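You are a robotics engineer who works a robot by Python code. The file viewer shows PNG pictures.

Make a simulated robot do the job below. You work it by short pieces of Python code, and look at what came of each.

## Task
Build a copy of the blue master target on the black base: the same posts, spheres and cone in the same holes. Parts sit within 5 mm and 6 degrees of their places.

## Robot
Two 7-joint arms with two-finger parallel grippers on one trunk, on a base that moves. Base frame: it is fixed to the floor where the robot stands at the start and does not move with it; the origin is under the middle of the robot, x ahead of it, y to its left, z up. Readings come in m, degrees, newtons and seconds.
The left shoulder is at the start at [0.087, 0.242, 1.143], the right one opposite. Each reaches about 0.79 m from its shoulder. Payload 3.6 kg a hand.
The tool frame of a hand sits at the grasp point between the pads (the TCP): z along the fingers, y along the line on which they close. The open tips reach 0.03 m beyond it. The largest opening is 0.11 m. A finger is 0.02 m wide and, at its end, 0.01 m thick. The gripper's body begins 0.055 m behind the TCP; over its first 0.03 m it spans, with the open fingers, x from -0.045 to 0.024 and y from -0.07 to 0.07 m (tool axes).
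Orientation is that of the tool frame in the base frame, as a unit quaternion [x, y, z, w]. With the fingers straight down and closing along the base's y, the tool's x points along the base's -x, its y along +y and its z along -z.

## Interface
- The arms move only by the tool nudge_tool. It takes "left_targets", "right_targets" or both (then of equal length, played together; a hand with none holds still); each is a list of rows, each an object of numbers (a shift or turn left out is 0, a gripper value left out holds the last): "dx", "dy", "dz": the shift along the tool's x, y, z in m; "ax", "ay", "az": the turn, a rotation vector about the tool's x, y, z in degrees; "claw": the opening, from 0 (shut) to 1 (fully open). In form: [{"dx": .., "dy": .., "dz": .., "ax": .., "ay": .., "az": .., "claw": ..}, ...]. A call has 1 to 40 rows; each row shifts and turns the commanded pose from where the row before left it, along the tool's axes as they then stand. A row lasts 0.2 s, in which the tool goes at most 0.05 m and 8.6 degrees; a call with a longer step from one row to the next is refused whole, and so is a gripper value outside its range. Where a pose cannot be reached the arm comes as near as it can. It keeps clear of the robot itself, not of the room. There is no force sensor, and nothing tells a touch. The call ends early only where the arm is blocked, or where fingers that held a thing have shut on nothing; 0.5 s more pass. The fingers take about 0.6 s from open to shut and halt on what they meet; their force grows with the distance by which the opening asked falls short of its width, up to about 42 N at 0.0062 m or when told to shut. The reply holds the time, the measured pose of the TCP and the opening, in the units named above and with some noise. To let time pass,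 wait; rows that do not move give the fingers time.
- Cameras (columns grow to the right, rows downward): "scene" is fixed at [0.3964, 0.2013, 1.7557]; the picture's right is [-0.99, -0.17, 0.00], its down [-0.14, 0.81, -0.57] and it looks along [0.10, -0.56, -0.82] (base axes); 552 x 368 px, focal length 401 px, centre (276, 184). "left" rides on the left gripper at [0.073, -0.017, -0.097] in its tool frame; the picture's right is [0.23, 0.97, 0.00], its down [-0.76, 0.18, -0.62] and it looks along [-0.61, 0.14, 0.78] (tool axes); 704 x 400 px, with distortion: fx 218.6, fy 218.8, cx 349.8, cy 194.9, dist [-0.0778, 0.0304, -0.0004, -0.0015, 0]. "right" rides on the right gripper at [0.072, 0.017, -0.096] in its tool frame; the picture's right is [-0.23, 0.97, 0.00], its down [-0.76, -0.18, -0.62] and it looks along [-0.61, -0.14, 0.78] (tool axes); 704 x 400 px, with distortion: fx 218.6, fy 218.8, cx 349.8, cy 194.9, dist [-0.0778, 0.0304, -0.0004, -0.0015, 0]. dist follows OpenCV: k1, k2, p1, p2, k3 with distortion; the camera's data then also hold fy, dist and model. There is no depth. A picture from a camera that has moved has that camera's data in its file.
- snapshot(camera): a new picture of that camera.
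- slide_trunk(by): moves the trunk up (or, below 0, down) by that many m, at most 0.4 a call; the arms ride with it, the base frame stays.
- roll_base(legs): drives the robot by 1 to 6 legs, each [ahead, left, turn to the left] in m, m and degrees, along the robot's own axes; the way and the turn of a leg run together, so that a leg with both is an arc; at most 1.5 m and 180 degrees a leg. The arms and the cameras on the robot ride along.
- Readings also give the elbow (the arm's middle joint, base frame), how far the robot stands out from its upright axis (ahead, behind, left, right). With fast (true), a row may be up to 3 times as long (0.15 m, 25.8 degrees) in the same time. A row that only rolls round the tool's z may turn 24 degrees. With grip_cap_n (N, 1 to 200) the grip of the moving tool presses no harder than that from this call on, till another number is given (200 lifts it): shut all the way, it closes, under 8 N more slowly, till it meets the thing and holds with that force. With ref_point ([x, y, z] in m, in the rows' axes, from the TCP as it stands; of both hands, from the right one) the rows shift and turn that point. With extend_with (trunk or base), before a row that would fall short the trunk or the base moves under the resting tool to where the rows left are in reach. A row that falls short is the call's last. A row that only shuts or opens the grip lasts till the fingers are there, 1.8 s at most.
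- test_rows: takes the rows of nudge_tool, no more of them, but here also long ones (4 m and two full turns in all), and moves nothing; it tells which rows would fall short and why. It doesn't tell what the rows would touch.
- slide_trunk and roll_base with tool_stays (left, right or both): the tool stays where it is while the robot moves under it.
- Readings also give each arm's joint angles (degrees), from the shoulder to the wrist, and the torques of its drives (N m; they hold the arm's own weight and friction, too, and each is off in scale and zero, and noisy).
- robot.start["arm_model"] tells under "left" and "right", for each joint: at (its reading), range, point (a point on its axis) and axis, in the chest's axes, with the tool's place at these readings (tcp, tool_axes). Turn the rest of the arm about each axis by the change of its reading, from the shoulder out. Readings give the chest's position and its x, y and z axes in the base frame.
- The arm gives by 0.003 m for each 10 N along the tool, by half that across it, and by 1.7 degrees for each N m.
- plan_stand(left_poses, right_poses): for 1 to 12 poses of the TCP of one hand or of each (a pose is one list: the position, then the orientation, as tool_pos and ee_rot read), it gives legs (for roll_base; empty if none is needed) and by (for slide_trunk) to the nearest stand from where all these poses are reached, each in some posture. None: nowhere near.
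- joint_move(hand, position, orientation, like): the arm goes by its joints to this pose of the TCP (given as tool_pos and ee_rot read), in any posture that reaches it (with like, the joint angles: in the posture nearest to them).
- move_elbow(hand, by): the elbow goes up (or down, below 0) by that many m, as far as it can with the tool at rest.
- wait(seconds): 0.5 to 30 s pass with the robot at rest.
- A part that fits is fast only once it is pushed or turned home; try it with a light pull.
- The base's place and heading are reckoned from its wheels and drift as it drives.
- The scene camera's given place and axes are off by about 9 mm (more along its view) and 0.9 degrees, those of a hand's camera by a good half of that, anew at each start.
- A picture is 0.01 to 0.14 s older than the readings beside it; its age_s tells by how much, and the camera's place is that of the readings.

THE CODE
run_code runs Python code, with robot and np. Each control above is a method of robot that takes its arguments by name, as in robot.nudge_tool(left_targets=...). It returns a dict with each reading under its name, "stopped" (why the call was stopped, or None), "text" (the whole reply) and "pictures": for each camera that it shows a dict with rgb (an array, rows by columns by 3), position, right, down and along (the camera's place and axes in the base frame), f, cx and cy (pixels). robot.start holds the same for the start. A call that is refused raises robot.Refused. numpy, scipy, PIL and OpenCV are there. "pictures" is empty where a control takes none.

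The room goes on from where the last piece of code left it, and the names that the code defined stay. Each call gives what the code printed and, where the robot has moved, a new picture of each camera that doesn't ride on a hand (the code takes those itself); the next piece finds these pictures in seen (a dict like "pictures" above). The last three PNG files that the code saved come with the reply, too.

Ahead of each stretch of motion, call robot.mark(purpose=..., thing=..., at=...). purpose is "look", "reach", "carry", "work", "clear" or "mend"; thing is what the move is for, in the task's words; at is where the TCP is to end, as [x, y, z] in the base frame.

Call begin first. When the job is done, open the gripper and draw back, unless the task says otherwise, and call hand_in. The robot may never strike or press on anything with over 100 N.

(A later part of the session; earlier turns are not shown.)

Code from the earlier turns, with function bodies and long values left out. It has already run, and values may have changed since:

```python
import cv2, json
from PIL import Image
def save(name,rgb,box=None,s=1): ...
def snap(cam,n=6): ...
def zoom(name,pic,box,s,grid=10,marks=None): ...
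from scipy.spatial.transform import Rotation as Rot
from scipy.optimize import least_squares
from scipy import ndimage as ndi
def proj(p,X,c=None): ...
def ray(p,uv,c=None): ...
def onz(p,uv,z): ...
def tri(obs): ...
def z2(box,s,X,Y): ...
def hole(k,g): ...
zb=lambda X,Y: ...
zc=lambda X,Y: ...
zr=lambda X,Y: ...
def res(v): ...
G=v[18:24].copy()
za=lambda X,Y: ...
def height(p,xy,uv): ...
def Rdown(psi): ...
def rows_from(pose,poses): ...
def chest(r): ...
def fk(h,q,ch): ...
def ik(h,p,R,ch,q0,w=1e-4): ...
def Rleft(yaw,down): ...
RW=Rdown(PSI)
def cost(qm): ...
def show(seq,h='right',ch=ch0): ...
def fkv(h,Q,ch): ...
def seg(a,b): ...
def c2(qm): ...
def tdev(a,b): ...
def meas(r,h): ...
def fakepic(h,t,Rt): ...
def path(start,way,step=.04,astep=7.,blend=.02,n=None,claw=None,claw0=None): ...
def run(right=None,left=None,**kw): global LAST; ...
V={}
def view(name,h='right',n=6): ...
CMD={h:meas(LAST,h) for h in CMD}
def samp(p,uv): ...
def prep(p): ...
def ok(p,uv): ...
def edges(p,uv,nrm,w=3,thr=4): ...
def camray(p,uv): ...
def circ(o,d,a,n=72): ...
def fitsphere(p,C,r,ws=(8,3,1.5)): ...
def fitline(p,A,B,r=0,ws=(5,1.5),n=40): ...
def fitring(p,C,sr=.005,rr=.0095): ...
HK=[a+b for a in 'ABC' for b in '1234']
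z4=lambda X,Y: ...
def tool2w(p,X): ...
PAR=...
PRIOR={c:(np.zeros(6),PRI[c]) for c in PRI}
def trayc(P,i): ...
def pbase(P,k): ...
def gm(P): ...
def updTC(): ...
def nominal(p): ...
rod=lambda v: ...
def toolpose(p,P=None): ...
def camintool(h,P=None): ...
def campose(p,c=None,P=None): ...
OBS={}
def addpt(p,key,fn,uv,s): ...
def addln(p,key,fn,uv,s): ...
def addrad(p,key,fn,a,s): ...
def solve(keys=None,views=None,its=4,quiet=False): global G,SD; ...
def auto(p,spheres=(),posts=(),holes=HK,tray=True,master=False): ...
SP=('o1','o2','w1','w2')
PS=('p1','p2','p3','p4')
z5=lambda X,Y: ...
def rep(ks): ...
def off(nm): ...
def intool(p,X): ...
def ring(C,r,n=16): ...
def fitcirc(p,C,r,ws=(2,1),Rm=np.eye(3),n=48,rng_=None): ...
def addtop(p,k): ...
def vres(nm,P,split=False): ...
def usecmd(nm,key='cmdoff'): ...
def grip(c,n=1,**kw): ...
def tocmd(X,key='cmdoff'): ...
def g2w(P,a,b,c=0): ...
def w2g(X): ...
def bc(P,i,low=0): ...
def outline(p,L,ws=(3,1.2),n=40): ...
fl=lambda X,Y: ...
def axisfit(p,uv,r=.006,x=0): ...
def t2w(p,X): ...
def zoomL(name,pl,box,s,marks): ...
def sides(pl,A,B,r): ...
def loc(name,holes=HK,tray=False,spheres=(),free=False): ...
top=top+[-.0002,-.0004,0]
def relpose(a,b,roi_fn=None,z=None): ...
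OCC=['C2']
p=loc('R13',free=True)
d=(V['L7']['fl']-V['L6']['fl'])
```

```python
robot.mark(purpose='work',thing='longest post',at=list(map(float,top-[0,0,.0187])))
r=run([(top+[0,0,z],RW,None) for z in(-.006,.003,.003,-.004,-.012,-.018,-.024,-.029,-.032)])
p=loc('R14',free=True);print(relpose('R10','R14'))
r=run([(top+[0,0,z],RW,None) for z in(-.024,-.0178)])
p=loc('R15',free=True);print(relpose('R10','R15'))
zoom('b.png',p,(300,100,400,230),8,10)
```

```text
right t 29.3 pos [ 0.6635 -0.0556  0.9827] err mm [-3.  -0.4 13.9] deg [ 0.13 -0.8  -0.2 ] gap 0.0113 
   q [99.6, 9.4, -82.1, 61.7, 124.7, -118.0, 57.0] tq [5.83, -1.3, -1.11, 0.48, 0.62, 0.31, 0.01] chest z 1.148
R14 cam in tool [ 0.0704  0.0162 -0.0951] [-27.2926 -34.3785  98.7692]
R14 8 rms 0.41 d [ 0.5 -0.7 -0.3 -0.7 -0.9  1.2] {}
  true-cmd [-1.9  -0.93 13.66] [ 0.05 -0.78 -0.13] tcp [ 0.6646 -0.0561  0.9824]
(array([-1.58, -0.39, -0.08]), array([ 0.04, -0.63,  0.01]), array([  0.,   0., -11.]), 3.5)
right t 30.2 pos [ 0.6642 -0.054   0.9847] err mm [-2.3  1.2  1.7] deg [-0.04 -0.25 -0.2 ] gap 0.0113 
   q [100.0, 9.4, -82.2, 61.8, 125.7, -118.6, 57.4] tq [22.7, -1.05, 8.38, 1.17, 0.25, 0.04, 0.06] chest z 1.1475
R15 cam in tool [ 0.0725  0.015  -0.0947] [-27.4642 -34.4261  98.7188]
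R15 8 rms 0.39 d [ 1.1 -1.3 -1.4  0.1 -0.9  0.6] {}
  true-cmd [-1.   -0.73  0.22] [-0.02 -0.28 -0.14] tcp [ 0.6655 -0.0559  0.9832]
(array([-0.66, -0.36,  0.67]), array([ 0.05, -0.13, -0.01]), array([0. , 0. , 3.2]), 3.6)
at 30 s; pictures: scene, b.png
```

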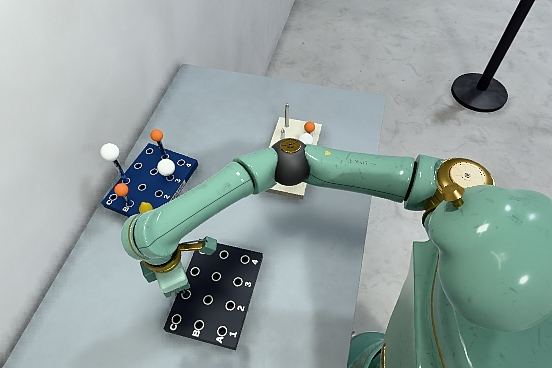

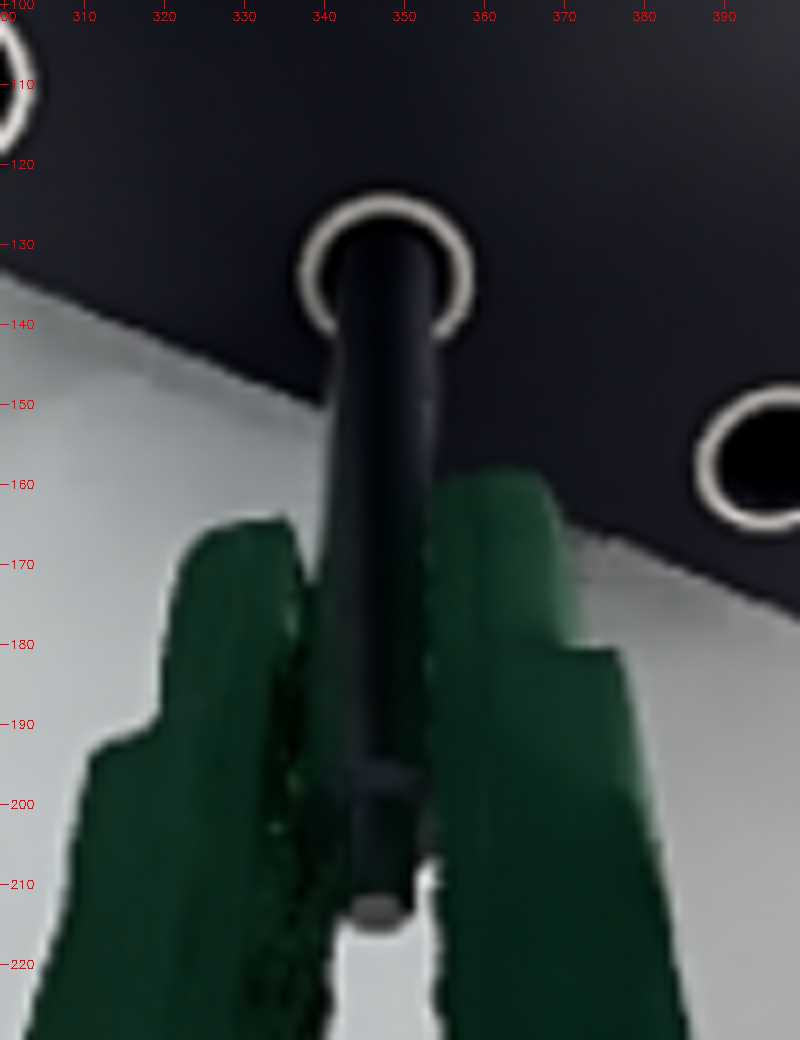

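```python
robot.mark(purpose='clear',thing='longest post',at=list(map(float,CMD['right'][0]+[0,0,.06])))
r=grip(.3);p=loc('R16',free=True);print(relpose('R15','R16'))
f=fitcirc(p,hole('C2',G)+[0,0,.1005],.006);print(f[1:3],f[4]-hole('C2',G),intool(p,f[4]))
ims=[cv2.resize(V[k]['rgb'][185:225,330:365],None,fx=12,fy=12,interpolation=cv2.INTER_CUBIC) for k in('R7','R15','R16')]
Image.fromarray(np.concatenate(ims,1)).save('a.png');zoom('b.png',p,(300,100,400,230),8,10,f[3])
```

```text
right t 30.7 pos [ 0.665  -0.0552  0.9828] err mm [-1.5 -0.  -0.2] deg [-0.04 -0.25 -0.2 ] gap 0.0332 
   q [100.0, 9.4, -82.2, 61.9, 125.7, -118.6, 57.4] tq [21.76, -0.94, 8.1, 0.52, 0.16, 0.0, -0.03] chest z 1.1477
R16 cam in tool [ 0.0726  0.0167 -0.0969] [-27.5566 -34.4696  98.8117]
R16 8 rms 0.35 d [ 0.4 -0.9  0.3 -0.6 -0.6  1.1] {}
  true-cmd [-1.33 -0.96  0.92] [-0.02 -0.28 -0.15] tcp [ 0.6652 -0.0561  0.9839]
(array([-0.38, -0.19,  0.75]), array([-0.01, -0.02, -0.01]), array([0., 0., 0.]), 3.4)
(np.float64(0.0059746371511751), 23) [-0.001  -0.0001  0.1005] [ 0.001  -0.0001 -0.0028]
at 31 s; pictures: scene, a.png, b.png
```

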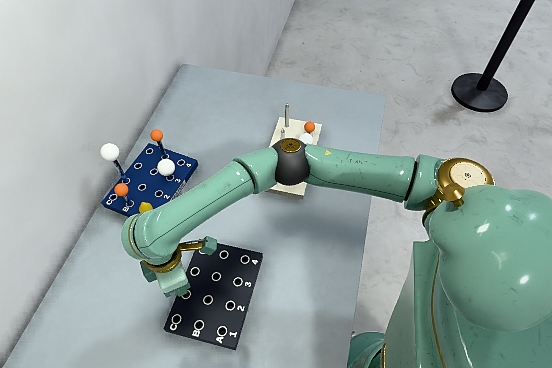

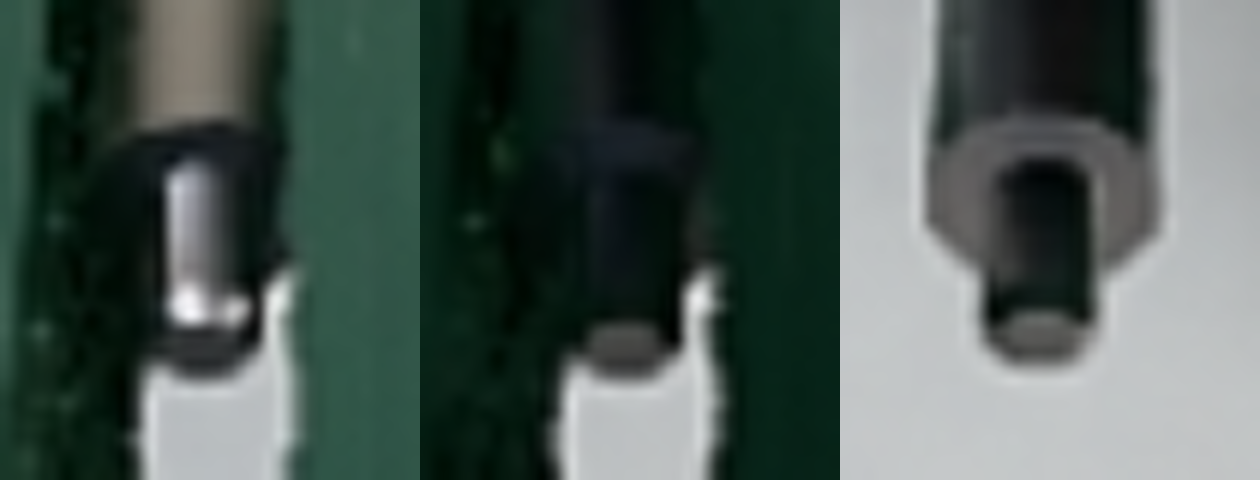

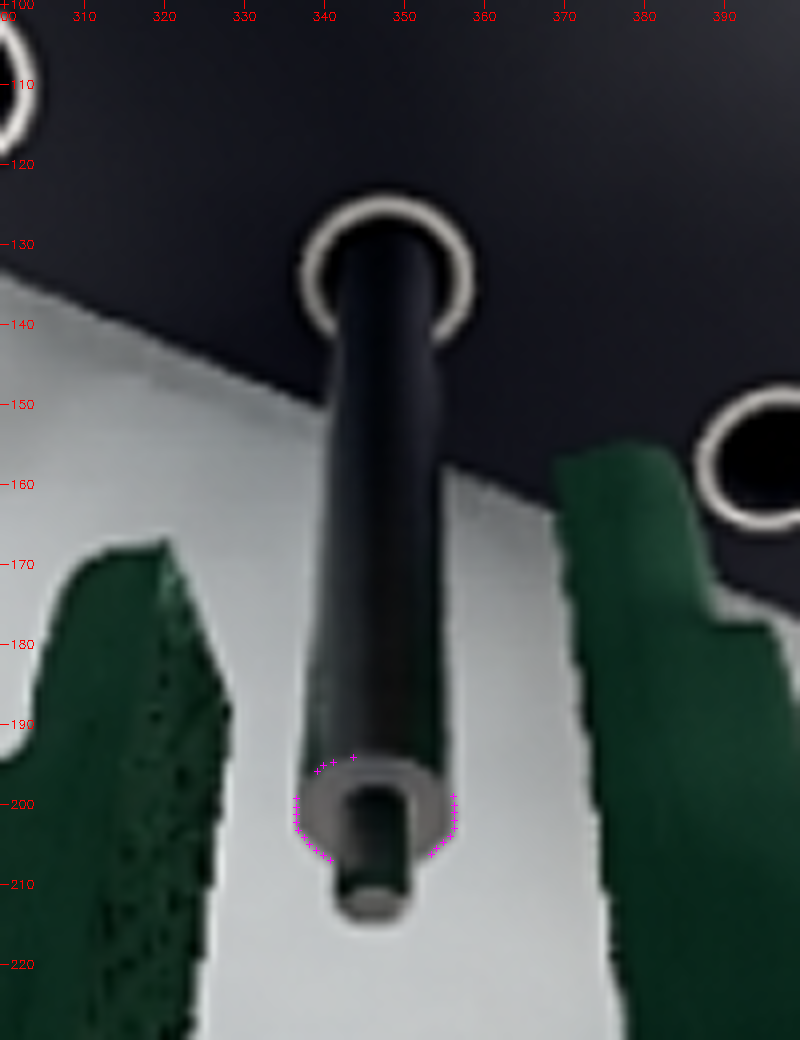

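```python
def go(w,purpose,thing,at=None,test=True,**kw):
    if test:
        t=robot.test_rows(right_targets=rows_from(CMD['right'],w))['text']
        if not t.startswith('every'):raise RuntimeError(t)
    robot.mark(purpose=purpose,thing=thing,at=list(map(float,w[-1][0] if at is None else at)))
    return run(w,**kw)
c=CMD['right'][0];tg=tocmd(PAR['p3'][:3]-[0,0,.004]-RW.apply([0,-.00025,0]))
w=path(CMD['right'],[(c+[-.008,-.0056,.07],RW),(tg+[0,0,.075],RW),(tg,RW)],blend=.022)
print(np.array([x[0] for x in w]))
r=go(w,'reach','third post (75 mm)')
p=loc('R17',holes=(),tray=True,spheres=SP);mk=addtop(p,'p3');print(intool(p,PAR['p3'][:3]),intool(p,pbase(PAR,'p3')))
zoom('a.png',p,(250,30,620,260),3,20,mk+p['mk'])
```

```text
[[ 0.665  -0.0562  0.9961]
 [ 0.662  -0.0583  1.0224]
 [ 0.655  -0.075   1.0516]
 [ 0.6457 -0.1117  1.0509]
 [ 0.6364 -0.1484  1.0493]
 [ 0.6271 -0.1851  1.0478]
 [ 0.6178 -0.2218  1.0463]
 [ 0.6086 -0.2585  1.0448]
 [ 0.5993 -0.2952  1.0433]
 [ 0.59   -0.3319  1.0417]
 [ 0.5807 -0.3686  1.0402]
 [ 0.5714 -0.4053  1.0387]
 [ 0.5622 -0.4419  1.0372]
 [ 0.5529 -0.4786  1.0357]
 [ 0.5436 -0.5153  1.0341]
 [ 0.5343 -0.552   1.0326]
 [ 0.5251 -0.5884  1.0291]
 [ 0.5224 -0.599   0.9954]
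 [ 0.5224 -0.599   0.9689]
 [ 0.5224 -0.599   0.9557]]
right t 35.2 pos [ 0.52   -0.5988  0.9564] err mm [-2.4  0.2  0.7] deg [ 0.18  0.18 -0.09] gap 0.0332 
   q [84.5, 79.2, -68.9, 74.4, 124.2, -115.5, -2.0] tq [12.11, 3.6, 8.97, 1.29, 0.09, 0.09, 0.05] chest z 1.1471
R17 cam in tool [ 0.0716  0.0166 -0.0959] [-27.3387 -34.6243  98.7967]
R17 13 rms 1.6 d [ 0.5 -0.5  0.1 -1.  -1.7  0.3] {'w2': 4.0, 'cmd': 4.4}
  true-cmd [-1.67 -0.22  1.2 ] [ 0.08  0.05 -0.12] tcp [ 0.5208 -0.5992  0.9569]
R17 p3 [-0.15 -0.11] 5.92 34
[ 0.0002 -0.0009 -0.0022] [ 0.0001 -0.001   0.0774]
at 35 s; pictures: scene, a.png
```

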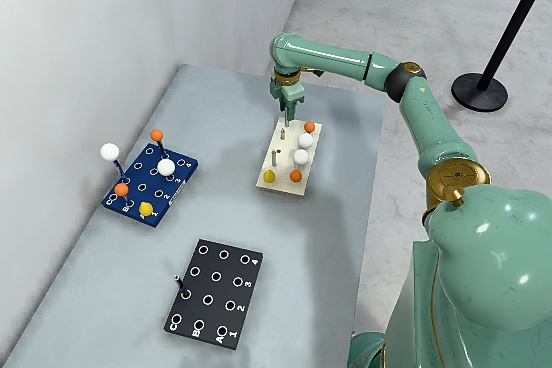

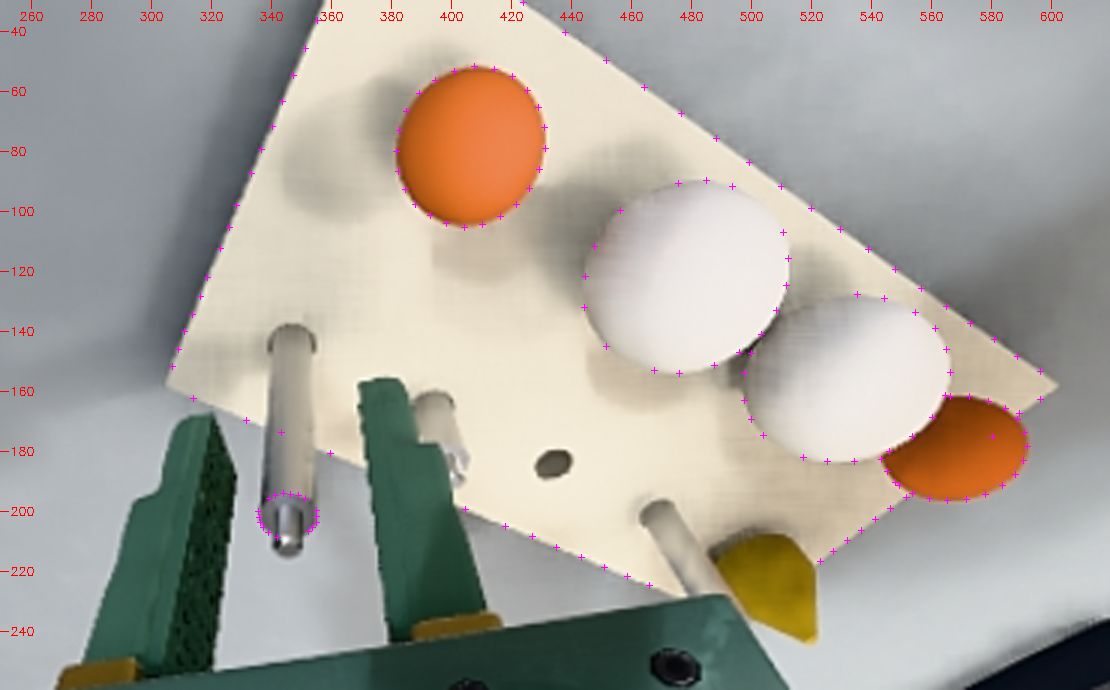

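```python
for nm in('R9','R10','R11','R12','R13','R14','R15'):OBS.pop(nm,None)
V['R17']['usecmd']=None;solve(quiet=True);rep(['right','G','tray','rad',*PS,*SP]);p=V['R17'];e=intool(p,PAR['p3'][:3]);print(e,off('R17'))
CMDP=CMD['right'][0]+RW.apply([0,e[1]+.00025,0])
r=go([(CMDP,RW,.2),(CMDP,RW,0)],'reach','third post (75 mm)',test=False)
assert .009<r['right_finger_gap']<.014
p=loc('R18',holes=(),tray=True,spheres=('o2','w2'),free=True);pb=intool(p,pbase(PAR,'p3'));print(pb)
B=np.r_[pb[0]+.0003,-.0003,pb[2]+.0148]
c=CMD['right'][0];OFFB=np.array([-.0012,-.0007,.0012]);H=hole('B4',G);top=H-RW.apply(B)-OFFB
w=[(c+[0,0,.004],RW,None)]+path(CMD['right'],[(c+[0,0,.048],RW),([.61,-.57,1.01],RW),(top+[0,-.01,.03],RW),(top+[0,0,.008],RW)],blend=.02)
r=go(w,'carry','third post (75 mm)',top-[0,0,.0187])
p=loc('R19',holes=[k for k in HK if k not in('B4','C2')],free=True);pl=view('L8','left');print(B,intool(p,H))
def lreg(pl):
    pl['tcp']=V['L4']['tcp'];pl['raw']=V['L4']['raw'];nominal(pl);PAR['d'+pl['name']]=PAR['dL4'].copy();PRIOR['d'+pl['name']]=(PAR['dL4'].copy(),np.r_[[.0005]*3,[.001]*3])
    outline(pl,[((1,0),(2,0)),((2,0),(3,0)),((3,0),(0,0)),((0,0),(1,0)),((2,0),(2,1)),((0,0),(0,1)),((2,1),(3,1)),((3,1),(0,1))],ws=(2,1));solve(['d'+pl['name']],[pl['name']]);OBS.pop(pl['name'])
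def lbox(pl,X,a=40,up=70,dn=25):
    u=proj(pl,X);x,y=int(703-u[0]),int(399-u[1]);return(x-a,y-up,x+a,y+dn)
lreg(pl)
zoom('b.png',p,(300,100,400,230),8,10,proj(p,ring(t2w(p,B),.006,12)))
zoomL('c.png',pl,lbox(pl,H),11,sides(pl,t2w(p,B),t2w(p,[B[0],B[1],.03]),.006)+list(proj(pl,ring(H,.0094,8))))
```

```text
right [ 0.0029 -0.0041 -0.0146 -0.001  -0.0082  0.0034] [0.2 0.8 0.9 1.1 0.8 0.8]
G [ 0.6113 -0.0803  0.8862 -0.0805  0.052   0.056 ] [0.5 0.4 1.1 0.9 0.  0. ]
tray [ 0.4948 -0.4977  0.8795 -0.084   0.065   0.1299] [0.5 0.4 1.1 1.2 0.1 0.2]
rad [0.0159 0.0216 0.0058] [0.1 0.1 0. ]
p1 [ 0.5253 -0.5505  0.9093  0.      0.    ] [0.7 0.4 1.8 3.  3. ]
p2 [ 0.5335 -0.451   0.934  -0.0004  0.0005] [0.6 0.5 1.4 2.8 2.8]
p3 [ 0.521  -0.6     0.9592 -0.0008 -0.0005] [0.5 0.3 1.1 2.4 2.2]
p4 [ 0.5299 -0.5006  0.9835 -0.0014  0.0024] [0.6 0.4 1.2 2.8 1.9]
o1 [ 0.4673 -0.4053  0.9027] [0.4 0.4 1.1]
o2 [ 0.4525 -0.5841  0.9029] [0.5 0.4 1.2]
w1 [ 0.4624 -0.4653  0.9103] [0.5 0.5 1.2]
w2 [ 0.4576 -0.5246  0.9103] [0.5 0.4 1.2]
[ 0.0003 -0.0009 -0.0023] (array([-0.0017, -0.    ,  0.0012]), array([ 0.0743,  0.1525, -0.1257]))
right t 36.3 pos [ 0.5216 -0.5997  0.9576] err mm [-1.2 -0.2  1.9] deg [ 0.11  0.03 -0.09] gap 0.0106 
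   q [84.5, 78.9, -68.9, 73.7, 124.2, -115.7, -2.2] tq [11.51, 3.55, 8.58, 0.59, 0.03, 0.01, -0.01] chest z 1.1472
R18 cam in tool [ 0.0719  0.0154 -0.0953] [-27.3643 -34.4228  98.7594]
R18 8 rms 0.49 d [ 0.2  0.4 -0.5  0.2  0.7  0.5] {}
  true-cmd [-0.64 -0.05  1.57] [ 0.1   0.12 -0.06] tcp [ 0.5222 -0.5996  0.9572]
[0.001  0.0001 0.0777]
right t 40.1 pos [ 0.6042 -0.1614  0.986 ] err mm [-2.5  0.9  0.5] deg [ 0.07  0.14 -0.09] gap 0.0107 
   q [99.8, 33.5, -82.7, 91.5, 130.2, -119.5, 63.7] tq [19.44, 0.01, 10.23, 0.75, 0.04, 0.1, -0.03] chest z 1.1471
R19 cam in tool [ 0.0735  0.0149 -0.0948] [-27.4441 -34.5399  98.7804]
R19 8 rms 0.33 d [ 1.2 -0.2  0.2 -0.  -0.6  0.1] {}
  true-cmd [-1.27 -0.17  0.68] [ 0.08  0.1  -0.1 ] tcp [ 0.6054 -0.1625  0.9862]
L8 cam in tool [ 0.0727 -0.0164 -0.0963] [-32.5161 -25.8222  73.6878]
[ 0.0013 -0.0003  0.0925] [ 0.0015 -0.001   0.1   ]
L8 8 rms 0.58 d [ 0.1 -0.1  0.1  0.3  0.1  0.1] {}
at 40 s; pictures: scene, b.png, c.png
```

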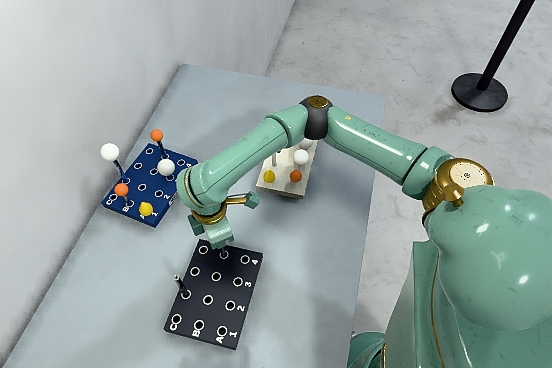

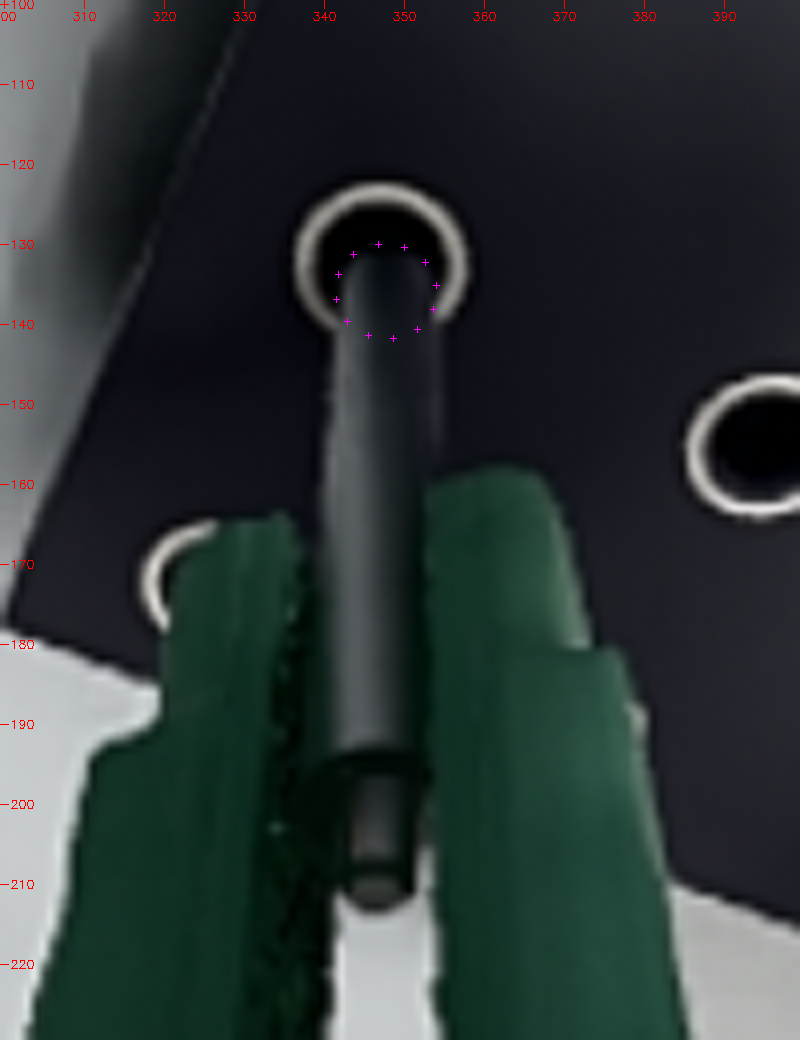

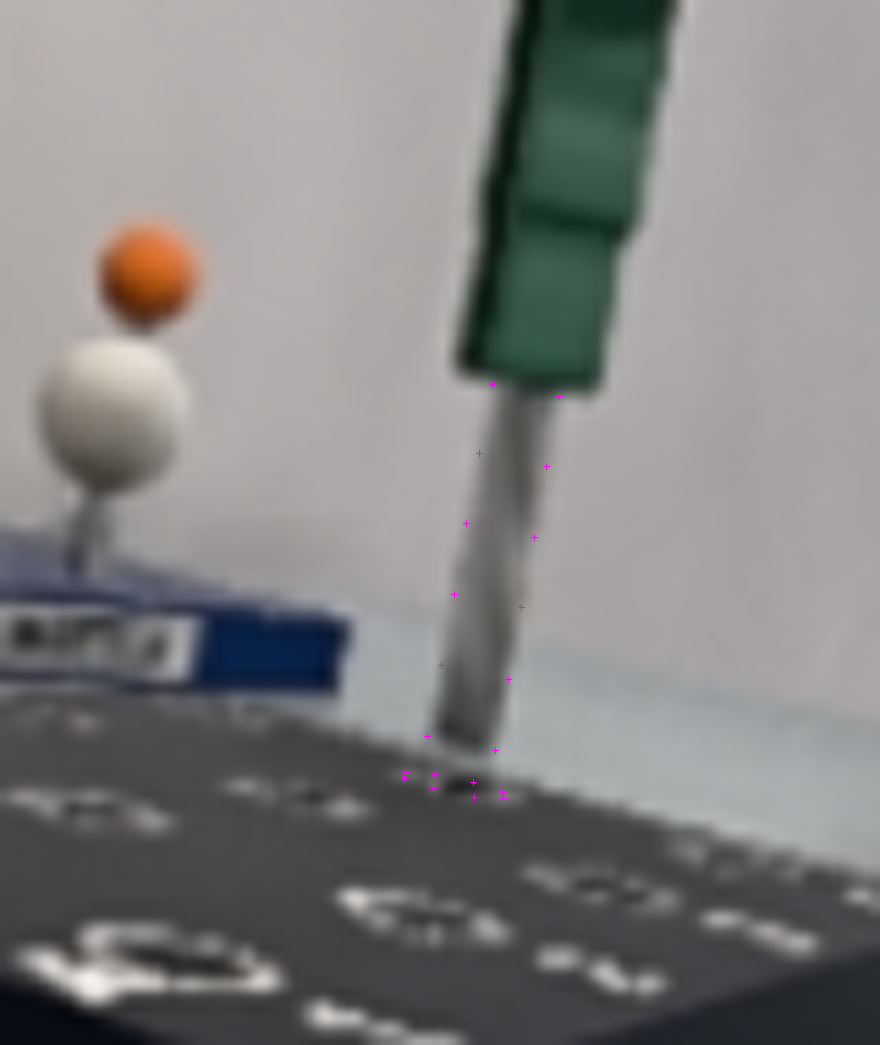

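```python
def insert(name,thing,p,B,k,depth=.0187,over=.005,excl=()):
    global top
    H=hole(k,G);d=H-t2w(p,B);top=CMD['right'][0]+d
    zs=[.003,-.001,-.006,-.012,-depth+.001,-depth-over*.6,-depth-over]
    r=go([(top+[0,0,z],RW,None) for z in zs],'carry',thing,top-[0,0,depth],test=False)
    q=loc(name,holes=[h for h in HK if h not in OCC+[k]+list(excl)],free=True);OBS.pop(name);dep=B[2]-intool(q,H)[2];print('depth',dep,intool(q,H));return q,dep
p,dep=insert('R20','third post (75 mm)',V['R19'],B,'B4')
zoom('b.png',p,(300,100,400,230),8,10)
```

```text
right t 41.8 pos [ 0.6058 -0.1614  0.9596] err mm [-1.1  1.6  5.3] deg [-0.07  0.22 -0.09] gap 0.0107 
   q [96.3, 33.5, -82.6, 91.5, 125.8, -117.0, 61.9] tq [15.28, -1.15, 6.53, 0.15, -0.1, 0.23, 0.04] chest z 1.1469
R20 cam in tool [ 0.0733  0.0171 -0.0959] [-27.5732 -34.5537  98.7653]
R20 7 rms 0.34 d [ 0.2 -1.7 -0.7  0.   0.   0.2] {}
  true-cmd [-1.35 -0.16  5.  ] [-0.01  0.18 -0.09] tcp [ 0.6056 -0.1631  0.9593]
depth 0.019372511190945754 [ 0.0011 -0.0003  0.0731]
at 42 s; pictures: scene, b.png
```

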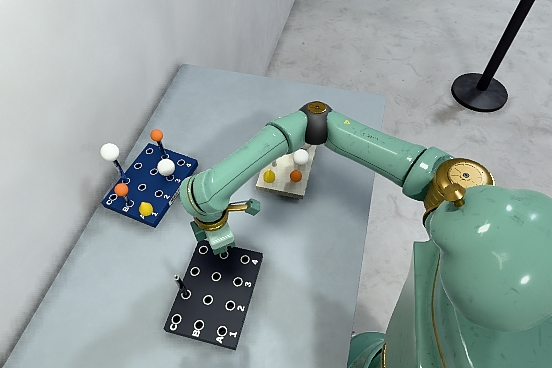

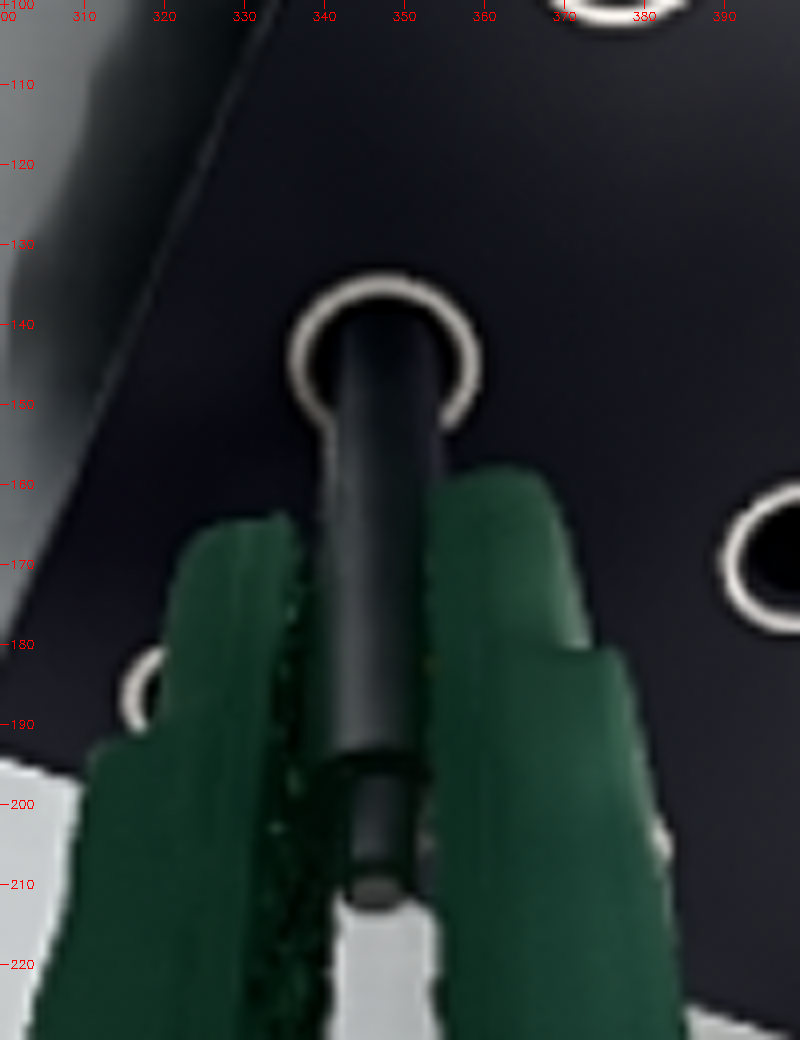

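```python
OCC=['C2','B4'];TOPS={}
def release(name,thing,k,h,ease=.004,claw=.3):
    c=CMD['right'][0]+[0,0,ease]
    r=go([(c,RW,None),(c,RW,claw)],'clear',thing,c+[0,0,.06],test=False)
    p=loc(name,holes=[x for x in HK if x not in OCC],free=True)
    if h:
        f=fitcirc(p,hole(k,G)+[0,0,h],.006)
        if f:print('top',f[1:3],f[4]-hole(k,G));TOPS[k]=f[4]-hole(k,G)
    return p
p=release('R21','third post (75 mm)','B4',.075);zoom('b.png',p,(300,100,400,230),6,10)
OFFT=np.array([-.0012,-.0002,.0012])
c=CMD['right'][0];tg=PAR['p2'][:3]+[0,0,.005]-RW.apply([0.0003,-.00025,0])-OFFT
w=path(CMD['right'],[(c+[-.008,-.0056,.066],RW),(tg+[0,0,.062],RW),(tg,RW)],blend=.02)
r=go(w,'reach','second post (50 mm)')
p=loc('R22',holes=(),tray=True,spheres=SP,free=True);mk=addtop(p,'p2');print(intool(p,PAR['p2'][:3]),intool(p,pbase(PAR,'p2')))
zoom('a.png',p,(150,0,520,260),3,20,mk+p['mk'])
```

```text
right t 42.7 pos [ 0.6059 -0.1624  0.9592] err mm [-1.   0.6  0.9] deg [-0.07  0.22 -0.09] gap 0.0332 
   q [96.5, 33.5, -82.7, 91.5, 126.0, -117.1, 62.0] tq [18.69, 0.16, 9.78, 1.01, 0.02, 0.13, -0.02] chest z 1.1467
R21 cam in tool [ 0.0722  0.0165 -0.0958] [-27.4243 -34.5042  98.7711]
R21 6 rms 0.2 d [ 0.3 -0.5  0.4  0.1 -0.1 -0.1] {}
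  true-cmd [-0.63  0.06  1.62] [-0.07  0.22 -0.11] tcp [ 0.6063 -0.1629  0.96  ]
top (np.float64(0.006051801145485265), 30) [0.0003 0.0001 0.075 ]
right t 45.7 pos [ 0.5336 -0.4505  0.9383] err mm [-1.2 -0.   0.5] deg [-0.03  0.11 -0.09] gap 0.0332 
   q [88.5, 75.6, -77.8, 98.9, 123.0, -110.7, 24.0] tq [12.85, 2.14, 9.8, 0.96, 0.04, 0.08, -0.01] chest z 1.1467
R22 cam in tool [ 0.0723  0.016  -0.096 ] [-27.4416 -34.4997  98.7348]
R22 8 rms 0.37 d [-0.4 -0.5 -0.1  1.4  0.1  0.8] {}
  true-cmd [-1.48 -0.76  0.88] [ 0.05  0.12 -0.04] tcp [ 0.5333 -0.4512  0.9386]
R22 p2 [-0.11  0.14] 6.01 34
[-0.0003  0.      0.0047] [-0.0003 -0.0001  0.0591]
at 46 s; pictures: scene, b.png, a.png
```

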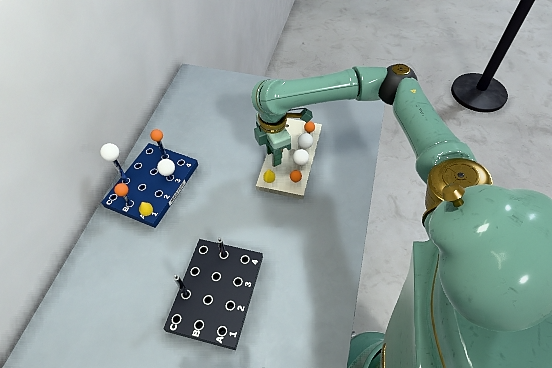

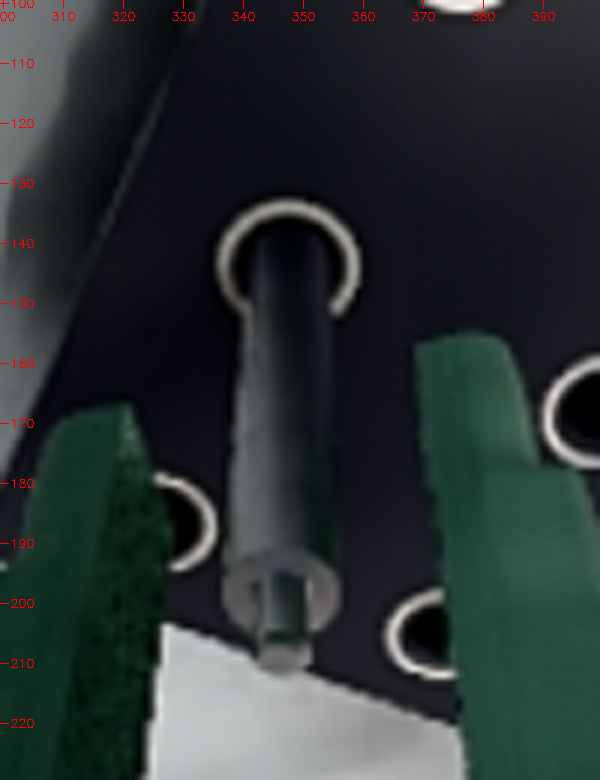

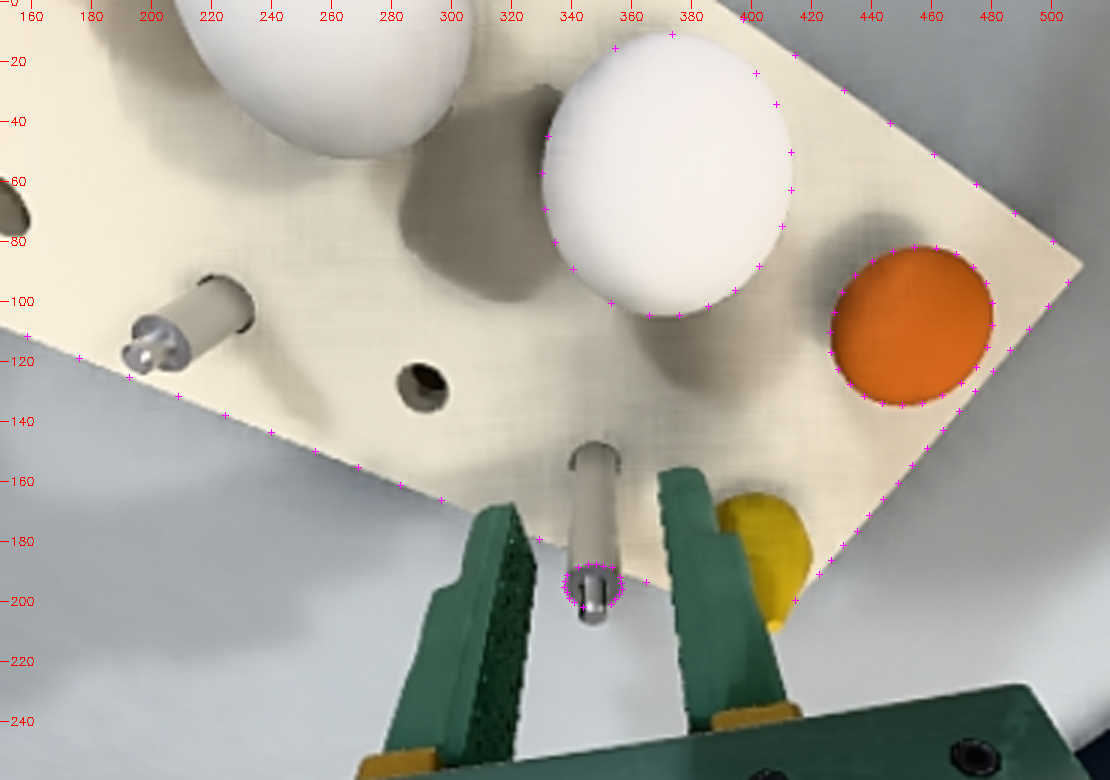

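```python
r=grip(0);assert .009<r['right_finger_gap']<.014
p=loc('R23',holes=(),tray=True,spheres=('o1','w1'),free=True);addtop(p,'p1');pb=intool(p,pbase(PAR,'p2'));print(pb)
B=np.r_[pb[0]+.0003,-.0003,pb[2]+.0142]
c=CMD['right'][0];OFFB=np.array([-.001,-.0003,.001]);H=hole('B1',G);top=H-RW.apply(B)-OFFB
w=[(c+[0,0,.004],RW,None)]+path(CMD['right'],[(c+[0,0,.085],RW),([.567,-.14,1.02],RW),(top+[0,0,.045],RW),(top+[0,0,.008],RW)],blend=.03)
print(np.array([x[0] for x in w]))
r=go(w,'carry','second post (50 mm)',top-[0,0,.0187])
def precheck(rn,ln,k,B,rr=.006):
    H=hole(k,G);p=loc(rn,holes=[x for x in HK if x not in OCC+[k]],free=True);pl=view(ln,'left');print('foot',B,'hole',intool(p,H));lreg(pl)
    zoom('b.png',p,(280,110,420,240),7,10,proj(p,ring(t2w(p,B),rr,12)))
    zoomL('c.png',pl,lbox(pl,H,50,90,20),9,sides(pl,t2w(p,B),t2w(p,[B[0],B[1],.03]),rr)+list(proj(pl,ring(H,.0094,8))));return p,pl
p,pl=precheck('R24','L9','B1',B);print('C2 pin top in tool',intool(p,hole('C2',G)+[0,0,.112]))
o,R=camintool('right')
for uv in((201,270),(492,228)):d=R@camray(p,uv);print('rail corner',o+d*(-.055-o[2])/d[2])
```

```text
right t 46.3 pos [ 0.5338 -0.4495  0.9389] err mm [-1.   1.   1.1] deg [-0.03  0.11 -0.09] gap 0.0104 
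   q [88.5, 75.5, -77.8, 99.0, 122.9, -110.8, 24.1] tq [12.78, 0.95, 8.99, 0.99, 0.25, 0.09, 0.04] chest z 1.1468
R23 cam in tool [ 0.072   0.0149 -0.0956] [-27.3916 -34.4259  98.7818]
R23 8 rms 0.35 d [-0.7 -0.6 -0.4  1.1 -0.3  0.9] {}
  true-cmd [-1.23 -0.12  0.96] [ 0.02  0.13 -0.05] tcp [ 0.5336 -0.4506  0.9387]
R23 p1 [ 0.38 -0.21] 5.96 41
[ 0.0002 -0.0005  0.0592]
[[ 0.5348 -0.4505  0.9418]
 [ 0.5348 -0.4505  0.951 ]
 [ 0.5348 -0.4505  0.9774]
 [ 0.5355 -0.4441  1.0138]
 [ 0.5391 -0.409   1.0224]
 [ 0.543  -0.3714  1.0221]
 [ 0.5469 -0.3338  1.0217]
 [ 0.5508 -0.2962  1.0214]
 [ 0.5547 -0.2586  1.0211]
 [ 0.5586 -0.2211  1.0207]
 [ 0.5625 -0.1835  1.0204]
 [ 0.5676 -0.1461  1.0196]
 [ 0.5779 -0.1099  1.0166]
 [ 0.5907 -0.0746  1.0126]
 [ 0.6035 -0.0393  1.0085]
 [ 0.6162 -0.0043  1.0029]
 [ 0.6193  0.0043  0.9798]
 [ 0.6193  0.0043  0.9666]]
right t 50.5 pos [0.6172 0.0046 0.9696] err mm [-2.1  0.3  3. ] deg [-0.03  0.11 -0.09] gap 0.0104 
   q [98.8, 5.2, -84.0, 69.4, 125.3, -116.5, 68.0] tq [20.63, -0.15, 9.05, 0.61, 0.08, 0.05, -0.01] chest z 1.1472
R24 cam in tool [ 0.0724  0.0169 -0.0951] [-27.431  -34.3984  98.735 ]
R24 6 rms 0.24 d [ 1.  -0.5 -0.9 -0.1 -0.3  1.5] {}
  true-cmd [-1.31 -0.13  2.11] [-0.04  0.13  0.02] tcp [0.618  0.0042 0.9687]
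L9 cam in tool [ 0.0716 -0.0179 -0.0956] [-32.5327 -25.823   73.6836]
foot [ 0.0005 -0.0003  0.0734] hole [ 0.0002 -0.0007  0.0825]
L9 8 rms 0.43 d [0.1 0.1 0.1 0.1 0.1 0.2] {}
C2 pin top in tool [-0.0039 -0.0769 -0.0296]
rail corner [ 0.0212 -0.0565 -0.055 ]
rail corner [ 0.0208  0.0562 -0.055 ]
at 51 s; pictures: scene, b.png, c.png
```

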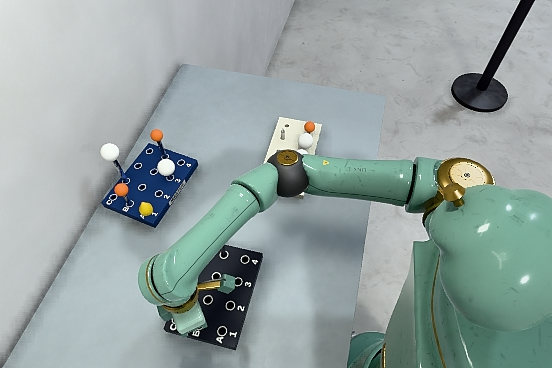

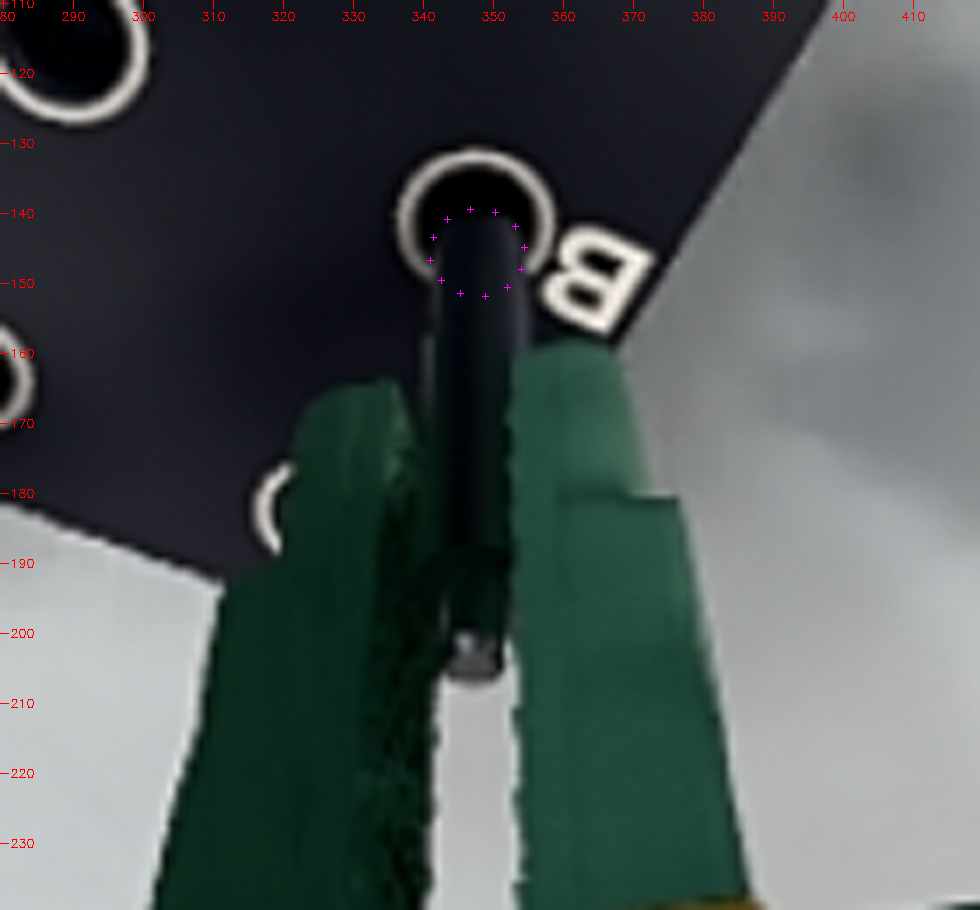

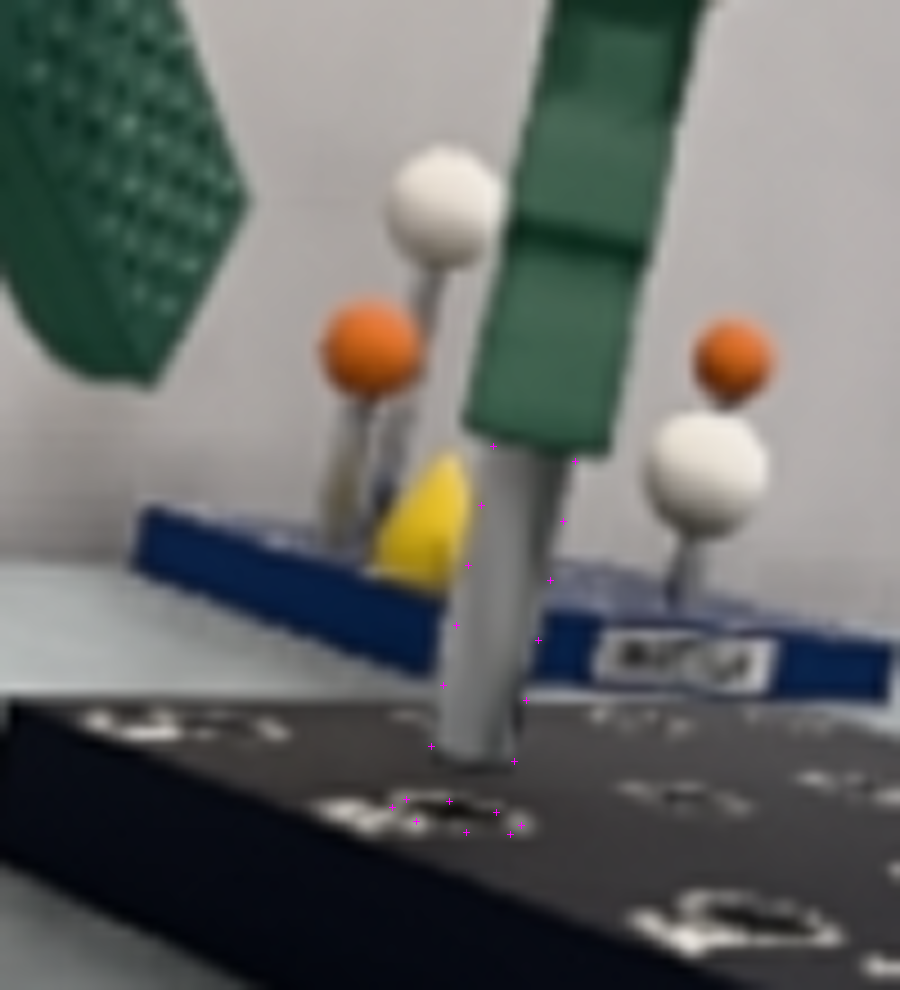

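```python
p,dep=insert('R25','second post (50 mm)',V['R24'],B,'B1')
assert .0175<dep<.021
OCC=['C2','B4','B1']
p=release('R26','second post (50 mm)','B1',.05);zoom('b.png',p,(300,100,400,230),6,10)
c=CMD['right'][0];tg=PAR['p1'][:3]+[0,0,.0095]-RW.apply([0.0003,-.00025,0])-OFFT
w=path(CMD['right'],[(c+[-.008,-.0056,.08],RW),([.58,-.2,1.02],RW),(tg+[0,0,.06],RW),(tg,RW)],blend=.025)
r=go(w,'reach','shortest post')
p=loc('R27',holes=(),tray=True,spheres=SP,free=True);mk=addtop(p,'p1');solve(quiet=True);print(intool(p,PAR['p1'][:3]),intool(p,pbase(PAR,'p1')))
zoom('a.png',p,(200,0,600,260),3,20,mk+p['mk'])
```

```text
right t 52.1 pos [0.6177 0.0045 0.9417] err mm [-2.1  0.3  7.9] deg [0.22 0.43 0.02] gap 0.0104 
   q [95.4, 5.1, -84.3, 68.6, 121.2, -113.9, 65.7] tq [16.67, -0.21, 4.83, -0.29, -0.46, -0.03, 0.01] chest z 1.1484
R25 cam in tool [ 0.0719  0.0166 -0.0953] [-27.2618 -34.5886  98.6744]
R25 6 rms 0.32 d [ 0.7 -1.  -1.  -0.6 -0.4  1. ] {}
  true-cmd [-1.28 -0.65  7.02] [0.1  0.39 0.09] tcp [0.6185 0.0035 0.9408]
depth 0.01878911049254648 [ 0.0002 -0.0001  0.0546]
right t 52.8 pos [0.6182 0.0042 0.94  ] err mm [-1.6  0.   2.2] deg [ 0.14 -0.07  0.17] gap 0.0324 
   q [95.4, 5.4, -84.3, 69.5, 120.6, -113.5, 66.0] tq [20.07, -0.3, 8.73, 1.5, 0.02, 0.12, 0.02] chest z 1.1476
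R26 cam in tool [ 0.0724  0.0165 -0.0941] [-27.3731 -34.5957  98.898 ]
R26 6 rms 0.28 d [ 0.6 -0.5 -0.4 -0.2 -0.1  0.1] {}
  true-cmd [-0.95 -0.55  1.43] [ 0.11 -0.09  0.08] tcp [0.6189 0.0036 0.9392]
top (np.float64(0.006130467420821995), 33) [0.0001 0.0002 0.05  ]
right t 57.0 pos [ 0.5247 -0.5502  0.917 ] err mm [-1.9 -0.3 -0.6] deg [ 0.25 -0.04  0.17] gap 0.0324 
   q [81.0, 79.3, -72.9, 84.0, 120.3, -105.8, 2.6] tq [11.94, 4.13, 9.48, 0.97, 0.01, 0.09, 0.04] chest z 1.1478
R27 cam in tool [ 0.0711  0.0166 -0.0963] [-27.3505 -34.6214  98.9858]
R27 12 rms 0.95 d [ 0.2 -0.2 -0.1 -2.1  2.6 -0.4] {}
  true-cmd [-1.25 -0.35 -0.15] [0.12 0.1  0.01] tcp [ 0.5253 -0.5502  0.9174]
R27 p1 [0.13 0.24] 5.96 35
[-0.0001 -0.0002  0.0085] [-0.0001 -0.0003  0.0379]
at 57 s; pictures: scene, b.png, a.png
```

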